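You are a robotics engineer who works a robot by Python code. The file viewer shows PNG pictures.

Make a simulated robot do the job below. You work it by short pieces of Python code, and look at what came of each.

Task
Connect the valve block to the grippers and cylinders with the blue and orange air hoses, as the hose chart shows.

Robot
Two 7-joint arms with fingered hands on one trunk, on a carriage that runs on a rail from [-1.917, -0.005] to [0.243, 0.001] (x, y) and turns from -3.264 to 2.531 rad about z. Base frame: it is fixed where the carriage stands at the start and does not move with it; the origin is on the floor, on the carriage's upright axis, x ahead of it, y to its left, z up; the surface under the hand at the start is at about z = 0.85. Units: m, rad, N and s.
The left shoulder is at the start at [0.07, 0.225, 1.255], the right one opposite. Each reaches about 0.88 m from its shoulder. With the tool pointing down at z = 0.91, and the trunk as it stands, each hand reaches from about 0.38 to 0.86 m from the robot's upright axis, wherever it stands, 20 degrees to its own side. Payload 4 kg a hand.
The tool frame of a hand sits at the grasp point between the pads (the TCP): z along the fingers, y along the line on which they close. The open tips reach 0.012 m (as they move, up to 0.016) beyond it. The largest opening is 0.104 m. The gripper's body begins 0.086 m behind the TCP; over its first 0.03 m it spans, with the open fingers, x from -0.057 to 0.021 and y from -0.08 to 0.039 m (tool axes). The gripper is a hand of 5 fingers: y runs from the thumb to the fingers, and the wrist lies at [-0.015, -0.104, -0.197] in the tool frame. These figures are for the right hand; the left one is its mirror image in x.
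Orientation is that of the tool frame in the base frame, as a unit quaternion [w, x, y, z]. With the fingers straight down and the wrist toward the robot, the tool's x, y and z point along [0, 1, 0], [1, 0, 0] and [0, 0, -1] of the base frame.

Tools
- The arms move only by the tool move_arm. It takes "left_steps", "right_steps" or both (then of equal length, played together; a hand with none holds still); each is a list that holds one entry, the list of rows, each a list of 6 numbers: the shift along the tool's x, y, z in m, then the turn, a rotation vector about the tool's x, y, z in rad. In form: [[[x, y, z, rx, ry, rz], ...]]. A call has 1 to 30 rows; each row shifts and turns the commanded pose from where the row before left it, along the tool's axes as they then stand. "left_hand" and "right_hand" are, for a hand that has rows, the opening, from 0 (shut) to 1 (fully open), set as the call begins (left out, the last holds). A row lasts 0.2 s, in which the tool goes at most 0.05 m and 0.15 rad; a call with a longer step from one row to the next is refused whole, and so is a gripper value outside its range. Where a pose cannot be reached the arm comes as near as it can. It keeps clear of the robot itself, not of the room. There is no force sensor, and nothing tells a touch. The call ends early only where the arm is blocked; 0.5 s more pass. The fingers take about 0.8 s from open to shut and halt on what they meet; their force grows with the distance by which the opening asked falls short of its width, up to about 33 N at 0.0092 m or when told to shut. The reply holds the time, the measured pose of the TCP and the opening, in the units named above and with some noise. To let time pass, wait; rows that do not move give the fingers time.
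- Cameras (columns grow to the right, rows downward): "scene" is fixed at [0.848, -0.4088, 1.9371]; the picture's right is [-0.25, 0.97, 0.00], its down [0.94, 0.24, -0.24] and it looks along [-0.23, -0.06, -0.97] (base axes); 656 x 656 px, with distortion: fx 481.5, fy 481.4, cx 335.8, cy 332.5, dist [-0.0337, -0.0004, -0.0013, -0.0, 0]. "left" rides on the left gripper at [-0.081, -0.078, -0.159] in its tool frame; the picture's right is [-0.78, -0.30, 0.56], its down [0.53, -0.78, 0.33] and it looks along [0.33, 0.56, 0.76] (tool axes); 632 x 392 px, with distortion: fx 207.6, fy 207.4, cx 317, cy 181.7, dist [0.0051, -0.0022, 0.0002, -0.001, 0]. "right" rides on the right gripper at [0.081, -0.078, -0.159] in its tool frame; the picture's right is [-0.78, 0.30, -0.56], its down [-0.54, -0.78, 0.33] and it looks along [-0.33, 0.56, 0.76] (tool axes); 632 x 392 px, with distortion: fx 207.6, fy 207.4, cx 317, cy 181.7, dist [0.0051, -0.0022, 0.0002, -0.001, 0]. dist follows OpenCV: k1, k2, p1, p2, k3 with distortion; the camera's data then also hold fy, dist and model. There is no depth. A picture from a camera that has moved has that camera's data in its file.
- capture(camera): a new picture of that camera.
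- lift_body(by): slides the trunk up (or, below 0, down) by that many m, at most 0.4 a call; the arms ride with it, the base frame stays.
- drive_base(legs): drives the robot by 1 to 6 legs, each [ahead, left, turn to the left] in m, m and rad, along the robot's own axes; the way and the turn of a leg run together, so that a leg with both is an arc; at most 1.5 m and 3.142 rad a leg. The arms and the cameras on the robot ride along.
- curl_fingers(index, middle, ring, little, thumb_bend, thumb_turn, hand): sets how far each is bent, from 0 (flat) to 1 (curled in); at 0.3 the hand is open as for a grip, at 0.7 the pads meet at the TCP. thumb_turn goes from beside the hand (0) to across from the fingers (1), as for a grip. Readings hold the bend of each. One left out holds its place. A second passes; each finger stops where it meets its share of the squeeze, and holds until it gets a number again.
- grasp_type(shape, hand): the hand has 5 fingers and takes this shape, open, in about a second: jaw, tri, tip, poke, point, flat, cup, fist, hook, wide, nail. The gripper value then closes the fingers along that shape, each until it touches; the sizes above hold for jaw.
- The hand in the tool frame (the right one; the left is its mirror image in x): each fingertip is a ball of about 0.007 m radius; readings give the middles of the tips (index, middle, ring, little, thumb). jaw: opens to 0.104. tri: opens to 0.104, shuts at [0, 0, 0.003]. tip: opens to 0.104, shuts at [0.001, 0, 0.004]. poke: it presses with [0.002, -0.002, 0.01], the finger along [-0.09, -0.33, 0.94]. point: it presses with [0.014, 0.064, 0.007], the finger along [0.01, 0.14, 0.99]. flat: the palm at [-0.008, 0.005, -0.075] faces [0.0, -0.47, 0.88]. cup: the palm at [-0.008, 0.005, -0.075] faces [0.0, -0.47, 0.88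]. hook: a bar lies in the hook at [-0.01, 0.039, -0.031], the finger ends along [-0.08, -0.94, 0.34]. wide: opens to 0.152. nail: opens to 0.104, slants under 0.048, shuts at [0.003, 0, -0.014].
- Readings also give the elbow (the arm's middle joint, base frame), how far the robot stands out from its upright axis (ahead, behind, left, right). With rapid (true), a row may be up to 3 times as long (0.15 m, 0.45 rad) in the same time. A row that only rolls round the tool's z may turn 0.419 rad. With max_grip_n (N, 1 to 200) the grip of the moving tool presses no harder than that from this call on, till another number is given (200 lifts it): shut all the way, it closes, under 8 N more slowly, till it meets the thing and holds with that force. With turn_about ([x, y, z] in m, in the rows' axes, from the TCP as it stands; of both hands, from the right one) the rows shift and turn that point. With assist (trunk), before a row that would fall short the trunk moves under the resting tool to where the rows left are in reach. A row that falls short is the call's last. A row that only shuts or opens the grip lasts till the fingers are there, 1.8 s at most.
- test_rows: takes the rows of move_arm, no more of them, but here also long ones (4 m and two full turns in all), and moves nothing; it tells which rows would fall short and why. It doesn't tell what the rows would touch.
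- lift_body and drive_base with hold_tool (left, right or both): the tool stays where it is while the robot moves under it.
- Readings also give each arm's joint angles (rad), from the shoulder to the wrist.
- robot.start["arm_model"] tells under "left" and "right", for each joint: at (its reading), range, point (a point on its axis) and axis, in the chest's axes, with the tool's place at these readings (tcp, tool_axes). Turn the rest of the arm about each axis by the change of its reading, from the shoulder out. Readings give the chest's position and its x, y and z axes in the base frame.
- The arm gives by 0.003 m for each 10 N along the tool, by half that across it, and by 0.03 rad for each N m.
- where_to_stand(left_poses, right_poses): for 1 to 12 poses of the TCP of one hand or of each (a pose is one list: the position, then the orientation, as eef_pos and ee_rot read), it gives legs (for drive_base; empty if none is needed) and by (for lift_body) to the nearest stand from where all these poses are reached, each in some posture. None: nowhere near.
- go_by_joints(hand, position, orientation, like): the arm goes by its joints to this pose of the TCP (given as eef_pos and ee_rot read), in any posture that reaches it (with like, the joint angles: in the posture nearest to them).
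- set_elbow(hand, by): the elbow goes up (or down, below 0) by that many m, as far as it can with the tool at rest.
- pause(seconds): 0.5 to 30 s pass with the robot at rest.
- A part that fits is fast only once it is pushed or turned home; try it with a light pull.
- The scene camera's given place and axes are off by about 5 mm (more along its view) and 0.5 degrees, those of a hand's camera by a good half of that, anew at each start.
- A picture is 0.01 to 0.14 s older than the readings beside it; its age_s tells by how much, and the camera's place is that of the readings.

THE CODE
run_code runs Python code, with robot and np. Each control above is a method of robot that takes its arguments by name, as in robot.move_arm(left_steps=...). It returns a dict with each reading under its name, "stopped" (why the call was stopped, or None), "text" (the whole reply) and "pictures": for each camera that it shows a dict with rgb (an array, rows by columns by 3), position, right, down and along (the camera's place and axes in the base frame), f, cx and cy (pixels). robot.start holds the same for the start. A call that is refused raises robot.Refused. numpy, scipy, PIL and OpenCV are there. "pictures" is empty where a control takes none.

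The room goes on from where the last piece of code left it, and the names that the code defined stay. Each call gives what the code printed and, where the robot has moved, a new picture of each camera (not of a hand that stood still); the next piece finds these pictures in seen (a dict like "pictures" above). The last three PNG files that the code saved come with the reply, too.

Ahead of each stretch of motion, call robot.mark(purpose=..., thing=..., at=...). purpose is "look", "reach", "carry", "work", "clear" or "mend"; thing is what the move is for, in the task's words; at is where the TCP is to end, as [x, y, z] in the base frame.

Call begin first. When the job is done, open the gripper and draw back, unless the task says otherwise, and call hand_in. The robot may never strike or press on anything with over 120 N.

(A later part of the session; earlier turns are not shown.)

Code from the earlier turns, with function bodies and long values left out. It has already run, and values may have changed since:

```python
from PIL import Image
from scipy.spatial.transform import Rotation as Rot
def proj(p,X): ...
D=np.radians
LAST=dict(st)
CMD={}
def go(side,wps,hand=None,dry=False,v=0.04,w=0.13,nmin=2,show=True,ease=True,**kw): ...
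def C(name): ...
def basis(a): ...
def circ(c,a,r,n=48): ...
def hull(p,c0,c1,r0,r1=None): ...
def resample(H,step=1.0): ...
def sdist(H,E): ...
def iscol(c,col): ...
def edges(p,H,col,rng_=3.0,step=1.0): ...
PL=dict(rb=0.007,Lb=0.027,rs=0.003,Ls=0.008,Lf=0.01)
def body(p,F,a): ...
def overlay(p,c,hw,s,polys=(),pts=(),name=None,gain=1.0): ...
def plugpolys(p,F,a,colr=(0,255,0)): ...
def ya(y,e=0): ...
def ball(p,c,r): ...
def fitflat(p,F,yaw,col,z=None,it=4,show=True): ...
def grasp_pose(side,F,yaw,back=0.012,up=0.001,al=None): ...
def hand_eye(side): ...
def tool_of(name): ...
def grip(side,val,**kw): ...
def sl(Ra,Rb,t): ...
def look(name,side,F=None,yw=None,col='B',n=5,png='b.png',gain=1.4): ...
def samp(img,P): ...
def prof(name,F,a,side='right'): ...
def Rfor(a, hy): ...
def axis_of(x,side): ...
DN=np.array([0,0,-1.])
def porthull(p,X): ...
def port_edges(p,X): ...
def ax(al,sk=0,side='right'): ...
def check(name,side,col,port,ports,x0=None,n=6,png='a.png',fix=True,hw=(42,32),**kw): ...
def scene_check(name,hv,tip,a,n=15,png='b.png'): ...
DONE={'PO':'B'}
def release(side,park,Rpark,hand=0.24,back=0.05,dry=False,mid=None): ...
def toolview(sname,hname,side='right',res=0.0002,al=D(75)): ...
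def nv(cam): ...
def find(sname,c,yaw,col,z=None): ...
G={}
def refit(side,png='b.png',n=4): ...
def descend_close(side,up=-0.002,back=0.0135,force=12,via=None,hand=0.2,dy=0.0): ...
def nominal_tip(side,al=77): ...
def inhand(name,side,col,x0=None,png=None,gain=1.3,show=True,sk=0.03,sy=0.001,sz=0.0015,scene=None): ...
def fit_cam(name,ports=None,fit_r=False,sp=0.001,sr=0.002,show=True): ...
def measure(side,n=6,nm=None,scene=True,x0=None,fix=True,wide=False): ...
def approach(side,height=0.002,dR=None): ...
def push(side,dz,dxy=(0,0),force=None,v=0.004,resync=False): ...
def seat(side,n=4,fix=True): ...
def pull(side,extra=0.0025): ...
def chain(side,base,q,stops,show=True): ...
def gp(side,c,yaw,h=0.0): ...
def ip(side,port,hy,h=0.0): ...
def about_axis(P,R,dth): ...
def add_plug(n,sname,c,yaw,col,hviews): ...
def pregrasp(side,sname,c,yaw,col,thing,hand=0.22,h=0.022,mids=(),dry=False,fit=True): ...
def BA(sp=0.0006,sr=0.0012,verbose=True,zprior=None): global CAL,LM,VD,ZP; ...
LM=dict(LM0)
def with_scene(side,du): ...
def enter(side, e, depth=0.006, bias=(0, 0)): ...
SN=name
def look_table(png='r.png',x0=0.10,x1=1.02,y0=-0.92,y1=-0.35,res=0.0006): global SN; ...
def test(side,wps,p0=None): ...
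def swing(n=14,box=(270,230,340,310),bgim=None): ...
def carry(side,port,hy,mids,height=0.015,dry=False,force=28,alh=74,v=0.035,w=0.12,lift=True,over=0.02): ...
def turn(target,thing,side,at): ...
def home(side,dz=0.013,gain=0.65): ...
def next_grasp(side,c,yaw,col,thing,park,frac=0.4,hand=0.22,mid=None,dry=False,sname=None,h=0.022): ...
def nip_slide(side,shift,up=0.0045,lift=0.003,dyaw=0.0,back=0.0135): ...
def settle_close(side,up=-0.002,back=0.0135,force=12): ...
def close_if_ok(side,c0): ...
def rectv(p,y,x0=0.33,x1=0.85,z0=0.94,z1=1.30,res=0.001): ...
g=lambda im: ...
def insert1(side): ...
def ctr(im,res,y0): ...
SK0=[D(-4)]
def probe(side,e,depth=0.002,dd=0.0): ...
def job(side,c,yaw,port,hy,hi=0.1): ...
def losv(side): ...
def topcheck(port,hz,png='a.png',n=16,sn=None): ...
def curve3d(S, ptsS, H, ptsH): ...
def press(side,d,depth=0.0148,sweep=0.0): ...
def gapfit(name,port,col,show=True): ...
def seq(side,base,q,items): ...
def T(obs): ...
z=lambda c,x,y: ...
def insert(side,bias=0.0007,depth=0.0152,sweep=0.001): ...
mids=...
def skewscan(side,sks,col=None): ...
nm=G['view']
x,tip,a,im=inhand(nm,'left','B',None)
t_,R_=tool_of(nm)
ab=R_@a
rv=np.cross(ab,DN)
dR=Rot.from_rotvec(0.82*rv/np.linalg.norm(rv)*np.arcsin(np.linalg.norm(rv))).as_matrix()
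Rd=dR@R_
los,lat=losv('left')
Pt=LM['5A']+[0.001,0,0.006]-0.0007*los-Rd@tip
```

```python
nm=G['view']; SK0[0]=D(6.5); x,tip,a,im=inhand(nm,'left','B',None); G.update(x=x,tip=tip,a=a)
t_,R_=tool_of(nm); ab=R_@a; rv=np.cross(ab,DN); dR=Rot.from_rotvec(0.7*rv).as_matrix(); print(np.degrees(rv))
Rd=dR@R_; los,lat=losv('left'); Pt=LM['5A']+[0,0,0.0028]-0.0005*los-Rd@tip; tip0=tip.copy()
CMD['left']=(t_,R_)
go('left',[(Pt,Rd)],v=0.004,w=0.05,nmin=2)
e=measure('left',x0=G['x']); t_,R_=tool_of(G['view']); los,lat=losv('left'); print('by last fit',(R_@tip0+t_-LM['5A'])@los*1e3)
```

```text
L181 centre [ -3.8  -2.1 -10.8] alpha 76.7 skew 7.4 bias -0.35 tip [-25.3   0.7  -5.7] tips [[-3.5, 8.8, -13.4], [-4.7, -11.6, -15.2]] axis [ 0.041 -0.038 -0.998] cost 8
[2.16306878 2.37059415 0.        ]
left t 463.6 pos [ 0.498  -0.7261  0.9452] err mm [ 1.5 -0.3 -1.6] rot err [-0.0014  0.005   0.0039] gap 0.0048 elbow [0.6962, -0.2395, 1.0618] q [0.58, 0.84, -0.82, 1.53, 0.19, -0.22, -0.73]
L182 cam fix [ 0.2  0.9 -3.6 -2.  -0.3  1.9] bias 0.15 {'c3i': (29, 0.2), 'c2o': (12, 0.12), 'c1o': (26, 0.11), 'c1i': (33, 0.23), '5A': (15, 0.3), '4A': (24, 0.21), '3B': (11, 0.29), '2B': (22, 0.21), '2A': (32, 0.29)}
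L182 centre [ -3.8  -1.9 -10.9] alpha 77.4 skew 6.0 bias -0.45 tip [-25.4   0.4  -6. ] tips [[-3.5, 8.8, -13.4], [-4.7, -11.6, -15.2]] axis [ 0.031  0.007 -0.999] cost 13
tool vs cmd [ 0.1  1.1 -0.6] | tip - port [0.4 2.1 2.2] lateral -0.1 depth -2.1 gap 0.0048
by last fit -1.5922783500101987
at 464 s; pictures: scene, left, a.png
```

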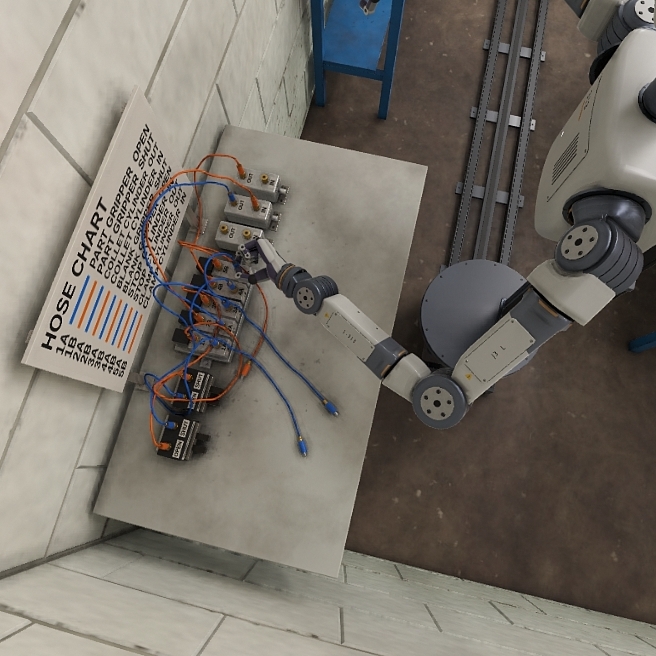

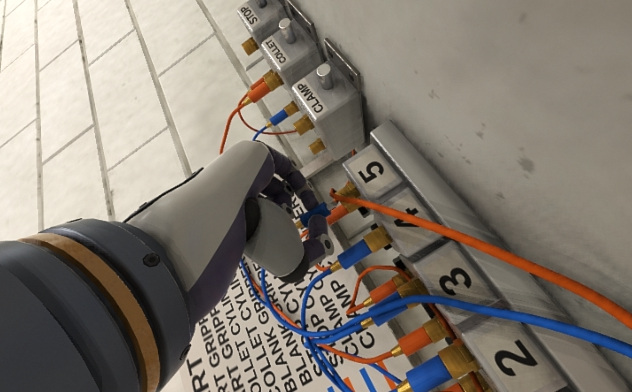

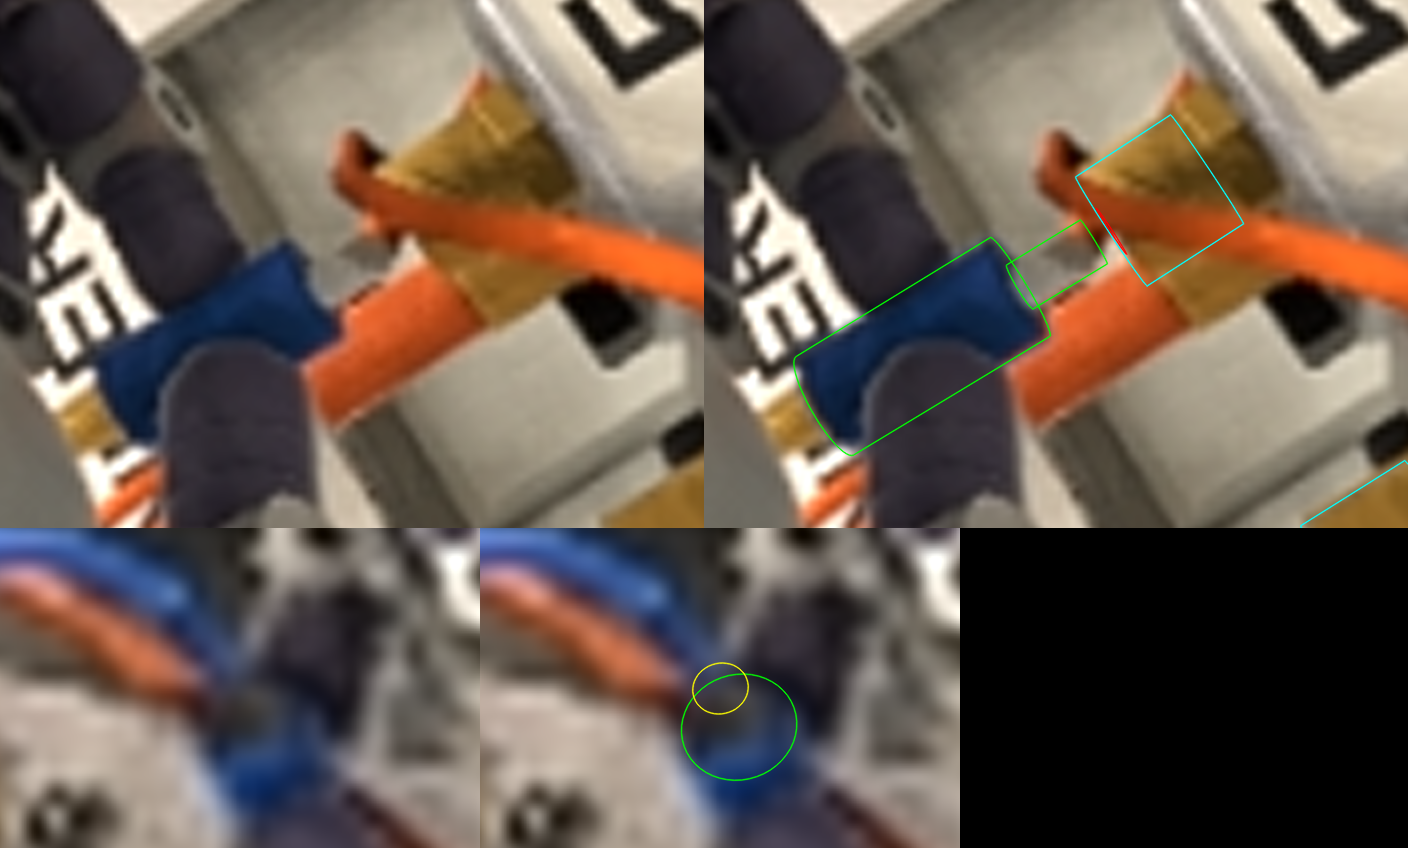

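```python
e=probe('left',e,0.0042,dd=0.0009)
```

```text
L183 cam fix [ 0.3 -1.4 -3.7 -1.   0.2  2.2] bias 0.10 {'c3i': (29, 0.18), 'c2o': (13, 0.11), 'c2i': (9, 0.25), 'c1o': (27, 0.09), 'c1i': (32, 0.31), '5B': (9, 0.26), '5A': (13, 0.73), '4A': (16, 0.27), '3B': (10, 0.11), '2B': (39, 0.08), '2A': (50, 0.18)}
L183 centre [ -3.4  -1.3 -11.5] alpha 65.1 skew 4.7 bias -0.37 tip [-23.5   0.5  -2.2] tips [[-6.8, 9.4, -12.3], [-4.9, -11.2, -15.0]] axis [ 0.098 -0.195 -0.976] cost 15
tool vs cmd [-2.4 -1.   1.7] | tip - port [-1.4 -4.  -1.5] lateral -0.5 depth 4.2 gap 0.0049
at 464 s; pictures: scene, left, a.png
```

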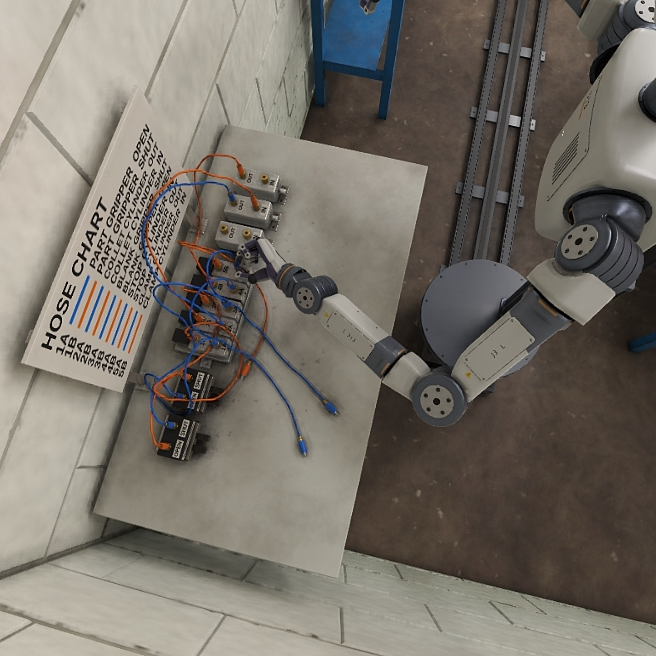

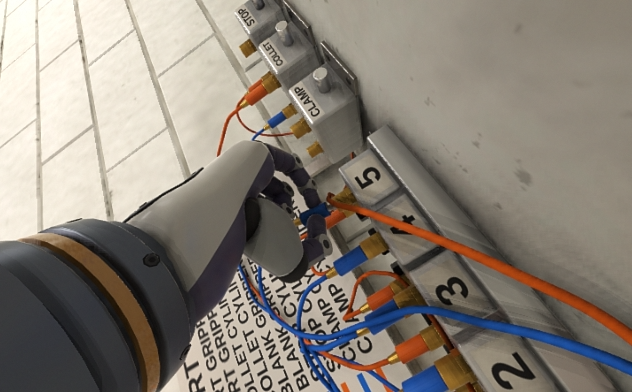

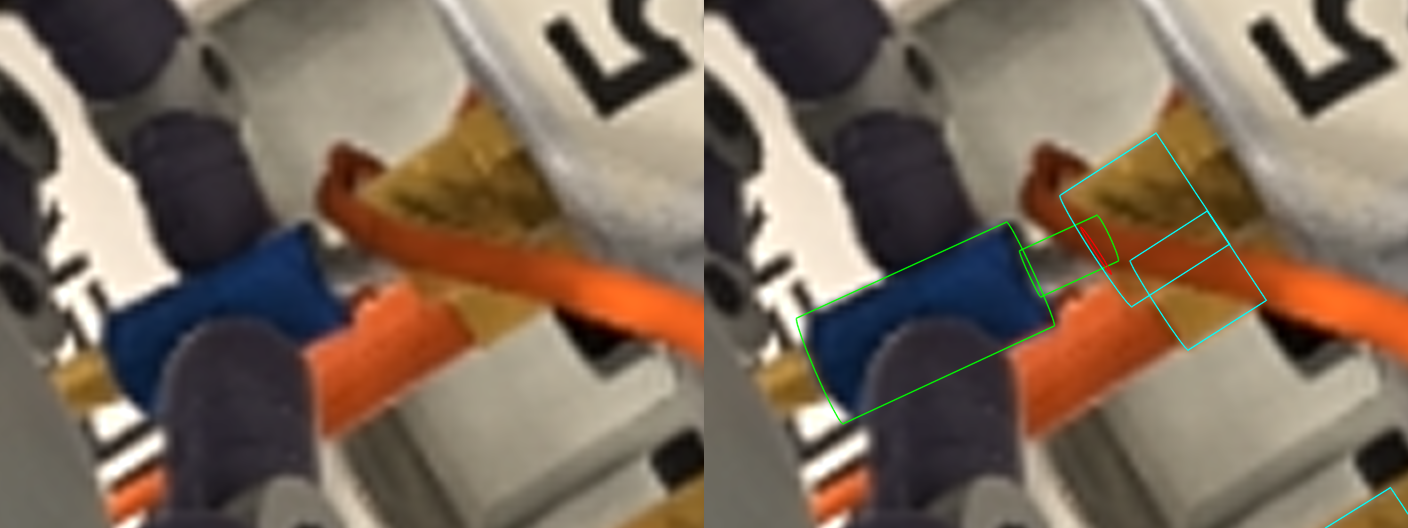

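```python
SK0[0]=0; e=measure('left',x0=None); Image.open('a.png').save('b.png'); skewscan('left',(-5,-2,1,4))
for k in (182,183,184): print(tool_of('L%d'%k)[0].round(4))
print(CMD['left'][0],LAST['left_eef_pos'])
```

```text
L184 cam fix [ 0.4 -1.4 -3.8 -1.   0.2  2.2] bias 0.10 {'c3i': (29, 0.18), 'c2o': (13, 0.12), 'c2i': (9, 0.25), 'c1o': (27, 0.08), 'c1i': (32, 0.31), '5B': (9, 0.25), '5A': (13, 0.73), '4A': (16, 0.27), '3B': (10, 0.12), '2B': (35, 0.09), '2A': (50, 0.19)}
L184 centre [ -3.2  -0.5 -10.3] alpha 73.2 skew -0.4 bias -0.50 tip [-24.5  -0.7  -3.9] tips [[-6.8, 9.4, -12.3], [-4.9, -11.2, -15.0]] axis [ 0.152 -0.038 -0.988] cost 15
tool vs cmd [-2.4 -1.   1.7] | tip - port [-0.6 -1.9 -1.9] lateral -0.2 depth 2.0 gap 0.0049
L184 centre [ -3.1  -0.4 -10. ] alpha 80.5 skew -3.8 bias -0.52 tip [-25.   -1.8  -6.3] tips [[-6.8, 9.4, -12.3], [-4.9, -11.2, -15.0]] axis [ 0.178  0.098 -0.979] cost 14
-5 tip-port [-0.1  0.8 -1.7] top px [233.27 257.98]
L184 centre [-3.  -0.3 -9.9] alpha 75.3 skew -1.4 bias -0.53 tip [-24.5  -0.8  -4.3] tips [[-6.8, 9.4, -12.3], [-4.9, -11.2, -15.0]] axis [ 0.161  0.001 -0.987] cost 15
-2 tip-port [-0.6 -1.5 -1.8] top px [234.11 258.29]
L184 centre [ -3.3  -0.6 -10.4] alpha 72.9 skew 0.0 bias -0.49 tip [-24.5  -0.6  -3.9] tips [[-6.8, 9.4, -12.3], [-4.9, -11.2, -15.0]] axis [ 0.146 -0.045 -0.988] cost 16
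1 tip-port [-0.7 -1.9 -2. ] top px [234.77 258.69]
L184 centre [ -3.5  -1.1 -11.1] alpha 69.5 skew 2.1 bias -0.42 tip [-24.3  -0.3  -3.3] tips [[-6.8, 9.4, -12.3], [-4.9, -11.2, -15.0]] axis [ 0.125 -0.111 -0.986] cost 13
4 tip-port [-0.9 -2.6 -2. ] top px [235.69 259.25]
[ 0.4966 -0.7247  0.9462]
[ 0.4941 -0.7266  0.9415]
[ 0.4941 -0.7266  0.9415]
[ 0.49641927 -0.72558175  0.93980791] [0.4951, -0.7268, 0.9411]
at 464 s; pictures: b.png, a.png
```

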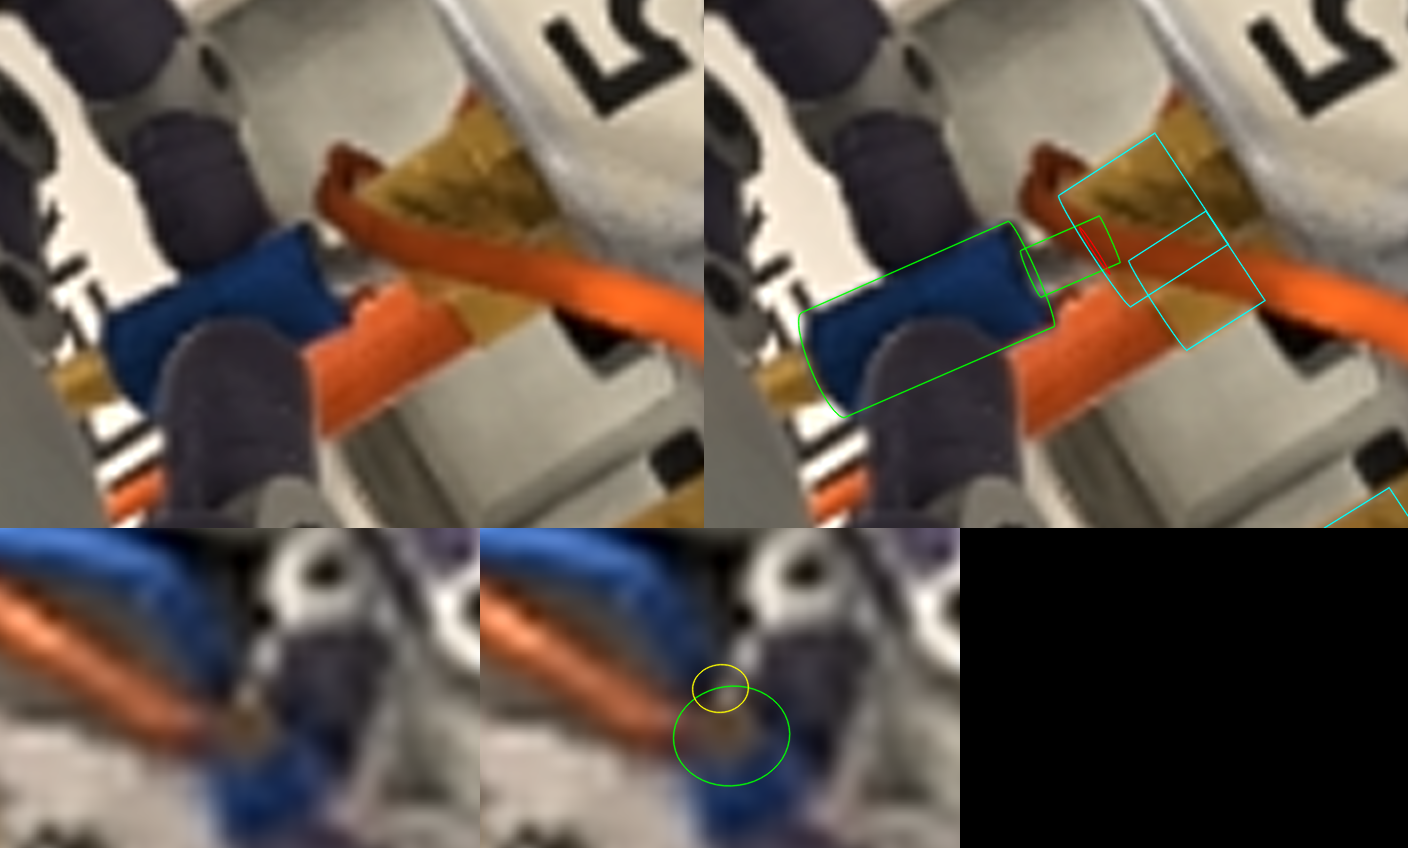

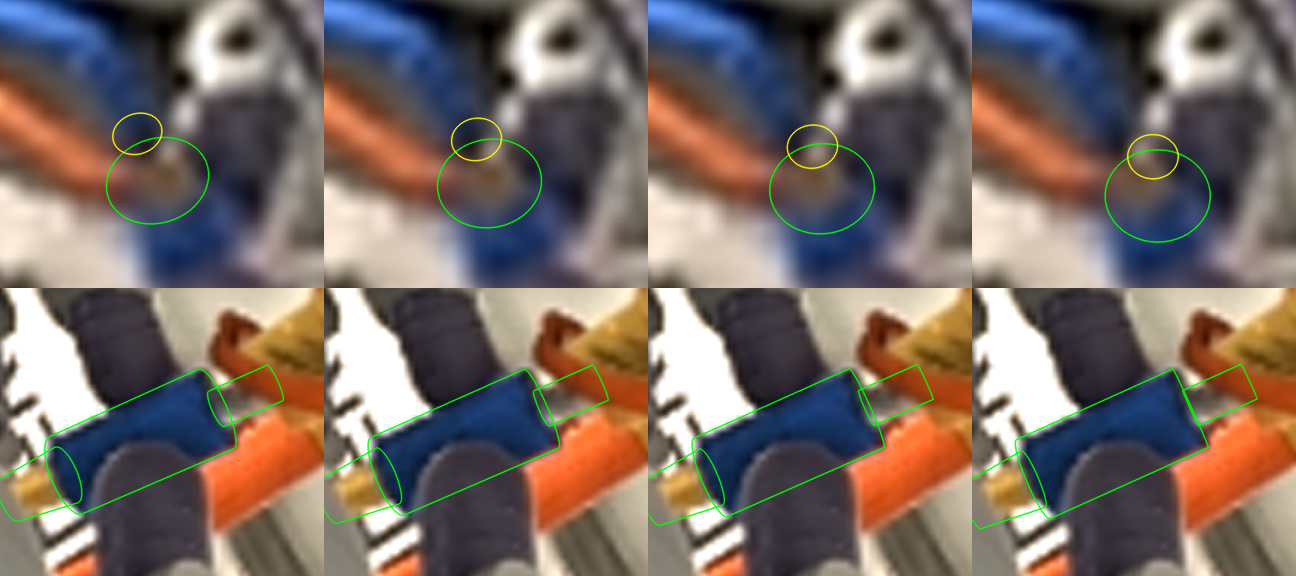

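```python
nm=G['view']; SK0[0]=0; x,tip,a,im=inhand(nm,'left','B',None); G.update(x=x,tip=tip,a=a)
t_,R_=tool_of(nm); ab=R_@a; rv=np.cross(ab,DN); dR=Rot.from_rotvec(0.9*rv).as_matrix(); T0=R_@tip+t_
P_,Rc=CMD['left']; Pn=T0+dR@(t_-T0)+0.6*(P_-t_)*[1,1,0]+[0,0,(P_-t_)[2]-0.0004]; print(((Pn-P_)*1e3).round(1))
go('left',[(Pn,dR@Rc)],v=0.004,w=0.05,nmin=3)
e=measure('left',x0=G['x'])
```

```text
L184 centre [ -3.2  -0.5 -10.3] alpha 73.2 skew -0.4 bias -0.50 tip [-24.5  -0.7  -3.9] tips [[-6.8, 9.4, -12.3], [-4.9, -11.2, -15.0]] axis [ 0.152 -0.038 -0.988] cost 15
[ 2.2 -1.2 -0.8]
left t 465.8 pos [ 0.5012 -0.7282  0.939 ] err mm [ 2.6 -1.4 -0. ] rot err [-0.0038  0.0026  0.0051] gap 0.0049 elbow [0.6957, -0.2365, 1.0618] q [0.58, 0.84, -0.83, 1.49, 0.26, -0.13, -0.67]
L185 cam fix [ 0.5 -1.2 -3.4 -1.2 -0.1  2.9] bias 0.15 {'c3i': (30, 0.21), 'c2o': (12, 0.1), 'c2i': (9, 0.24), 'c1o': (27, 0.09), 'c1i': (32, 0.35), '5A': (14, 0.35), '4A': (14, 0.16), '3B': (11, 0.2), '2B': (23, 0.24)}
L185 centre [ -1.6  -0.6 -10.4] alpha 79.4 skew 0.3 bias -0.55 tip [-23.4  -0.4  -6.4] tips [[-3.3, 8.7, -13.6], [-3.2, -11.3, -15.4]] axis [-0.018  0.097 -0.995] cost 14
tool vs cmd [-0.1 -0.3  0.3] | tip - port [ 0.   0.3 -2.1] lateral -0.0 depth -0.3 gap 0.0049
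at 466 s; pictures: scene, left, a.png
```

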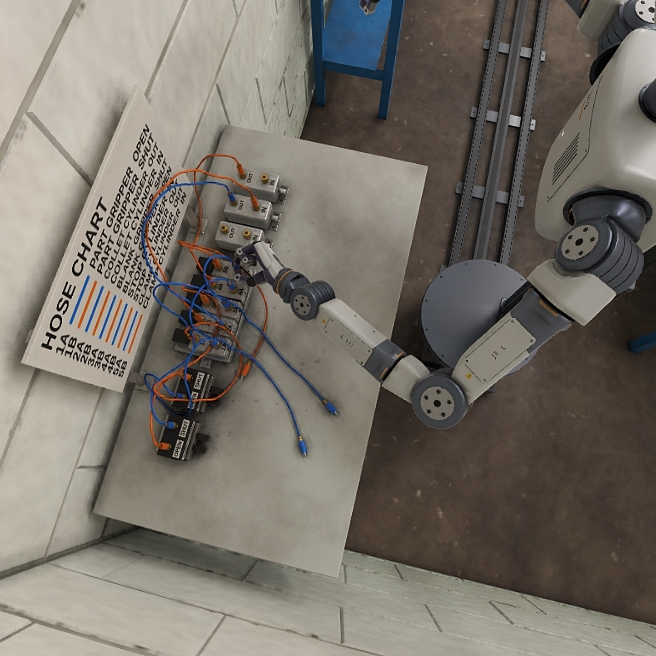

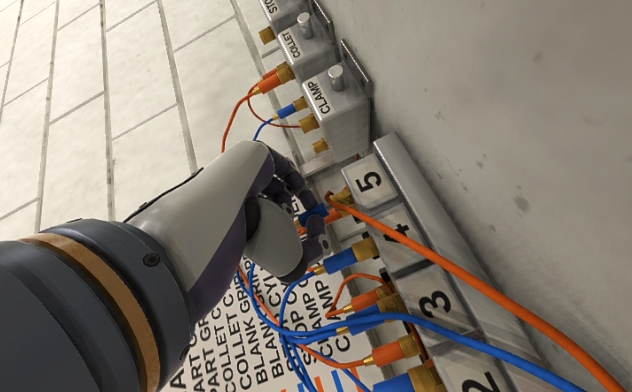

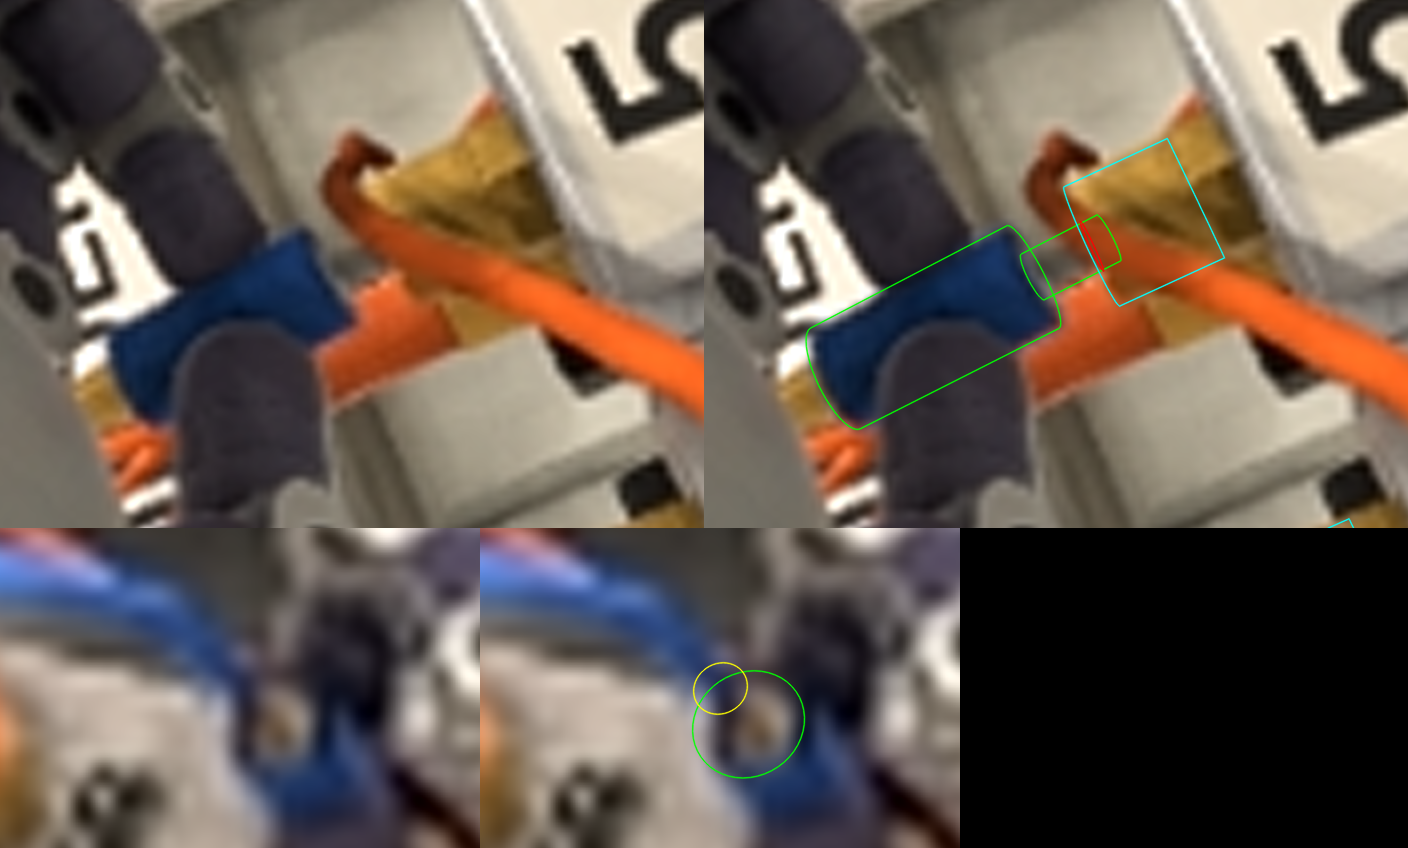

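```python
push('left',0.0075,(0,0.0004),force=33,v=0.003); x,im=seat('left')
p=C(G['view']); im=overlay(p,proj(p,LM['5A']+[0,0,0.004]),(34,28),14,[],gain=1.6); Image.fromarray(im).save('a.png')
```

```text
left t 466.7 pos [ 0.4999 -0.7267  0.936 ] err mm [ 1.3 -0.3  4.5] rot err [-0.0087  0.0009  0.0059] gap 0.0045 elbow [0.6905, -0.2414, 1.0585] q [0.57, 0.83, -0.82, 1.48, 0.26, -0.12, -0.67]
L186 gap at port mm 4.9, side -0.3, lean 2.0 deg tool vs cmd [-0.1 -0.7  5.7] gap 0.0045
at 467 s; pictures: scene, a.png
```

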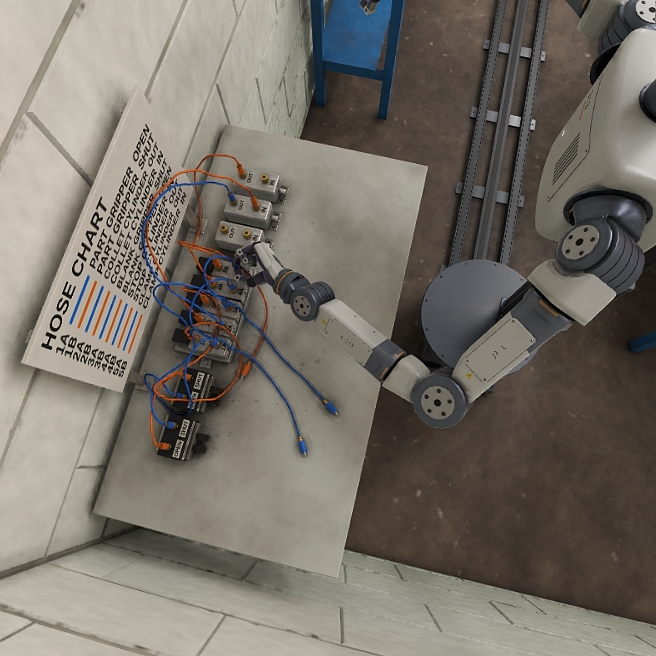

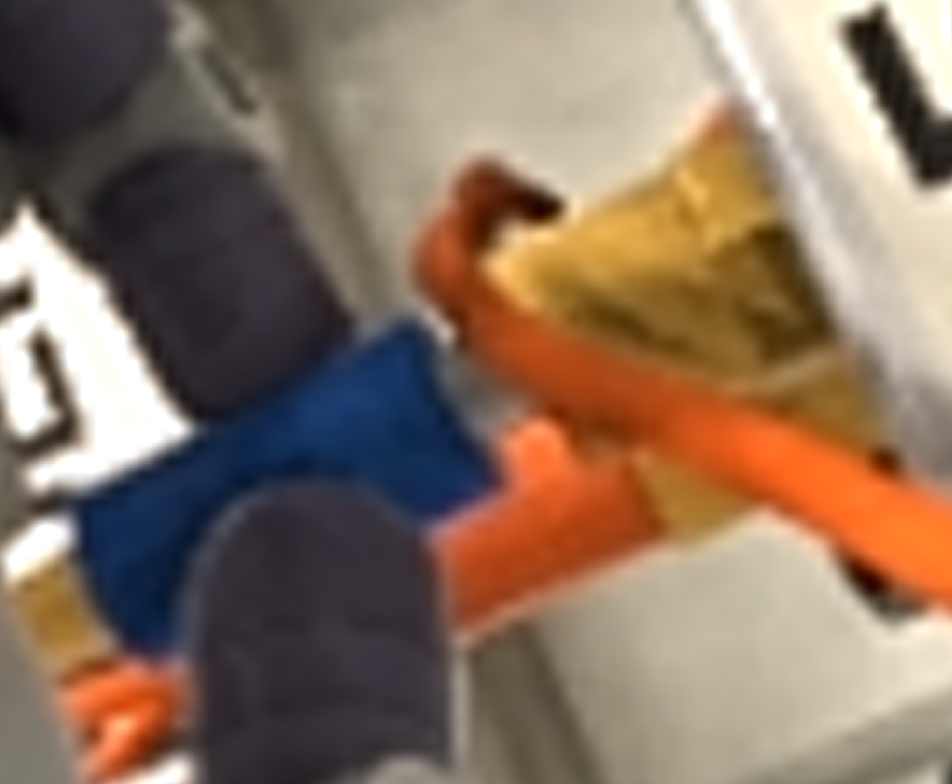

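```python
push('left',0.0085,(0.0008,0.0004),v=0.004); x,im=seat('left')
p=C(G['view']); im=overlay(p,proj(p,LM['5A']+[0,0,0.004]),(34,28),14,[],gain=1.6); Image.fromarray(im).save('a.png')
```

```text
left t 467.7 pos [ 0.499  -0.7275  0.93  ] err mm [-0.4 -1.5  7. ] rot err [-0.009   0.0031  0.0042] gap 0.0038 elbow [0.6894, -0.2389, 1.0536] q [0.56, 0.82, -0.81, 1.46, 0.25, -0.1, -0.68]
L187 gap at port mm -0.2, side -0.5, lean -2.0 deg tool vs cmd [-1.4 -0.4  8. ] gap 0.0038
at 468 s; pictures: scene, left, a.png
```

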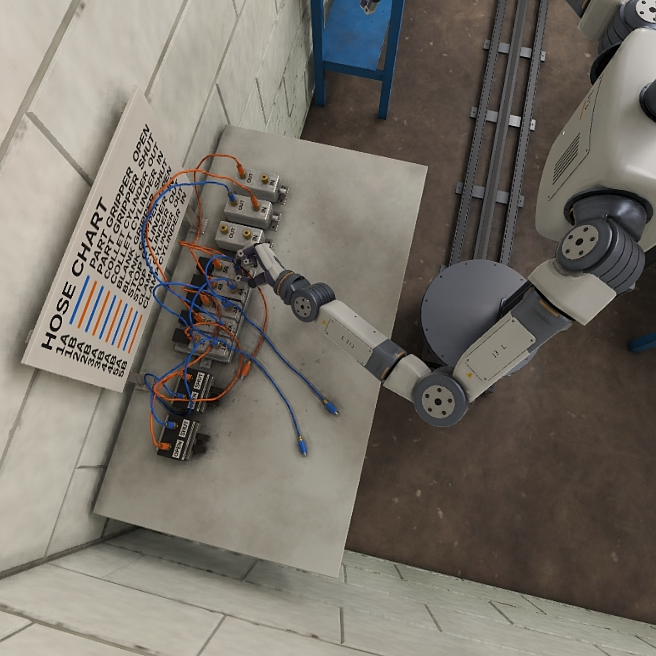

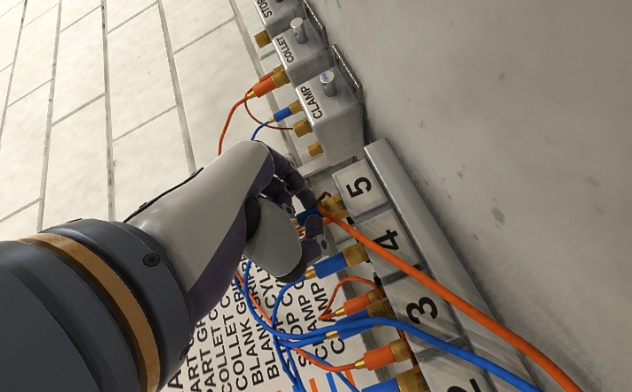

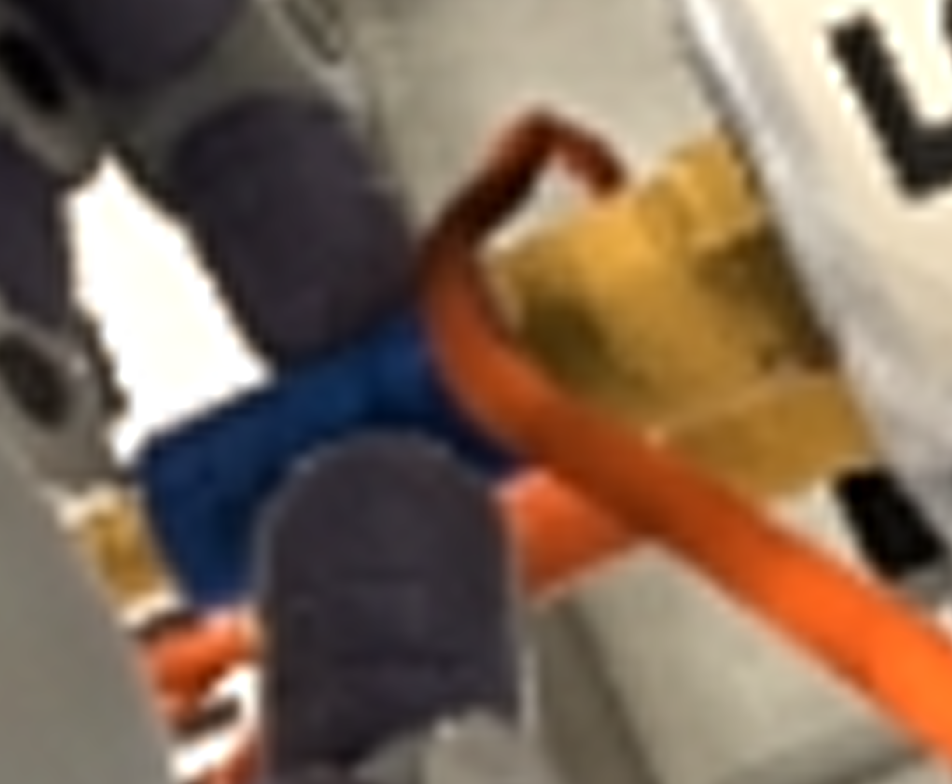

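```python
ok,im=pull('left',extra=0.0035); print(ok,len(DONE))
p=C(G['view']); im=overlay(p,proj(p,LM['5A']+[0,0,0.004]),(34,28),14,[],gain=1.6); Image.fromarray(im).save('a.png')
look_table()
print(find(SN,(0.742,-0.44),D(55),'B'),find(SN,(0.84,-0.481),D(33),'B'),find(SN,(0.705,-0.648),D(-8),'O'))
print(LAST['right_eef_pos'],LAST['right_ee_rot'],LAST['right_joint angles'],LAST['right_finger_gap'],LAST['right_elbow'])
```

```text
L188 gap at port mm -0.0, side -0.6, lean -1.1 deg tool vs cmd [-0.6 -0.8 -2.2] gap 0.0029
True 17
scene: centre [ 0.7414 -0.4396  0.8582] yaw 55.1 35
scene: centre [ 0.8387 -0.4798  0.8582] yaw 32.2 36
scene: centre [ 0.7041 -0.6485  0.8582] yaw -14.7 33
(array([ 0.74872682, -0.42909434,  0.85815453]), np.float64(0.9623261613746633)) (array([ 0.84945368, -0.47303558,  0.85815453]), np.float64(0.5620248674063412)) (array([ 0.71642762, -0.65172051,  0.85815453]), np.float64(-0.2570214907141123))
[-0.0562, -0.5754, 1.1498] [0.068, 0.899, -0.431, 0.032] [1.534, 0.813, -1.281, 1.888, 0.85, -1.901, 1.716] 0.0221 [-0.2374, -0.2892, 1.2497]
at 469 s; pictures: scene, a.png, r.png
```

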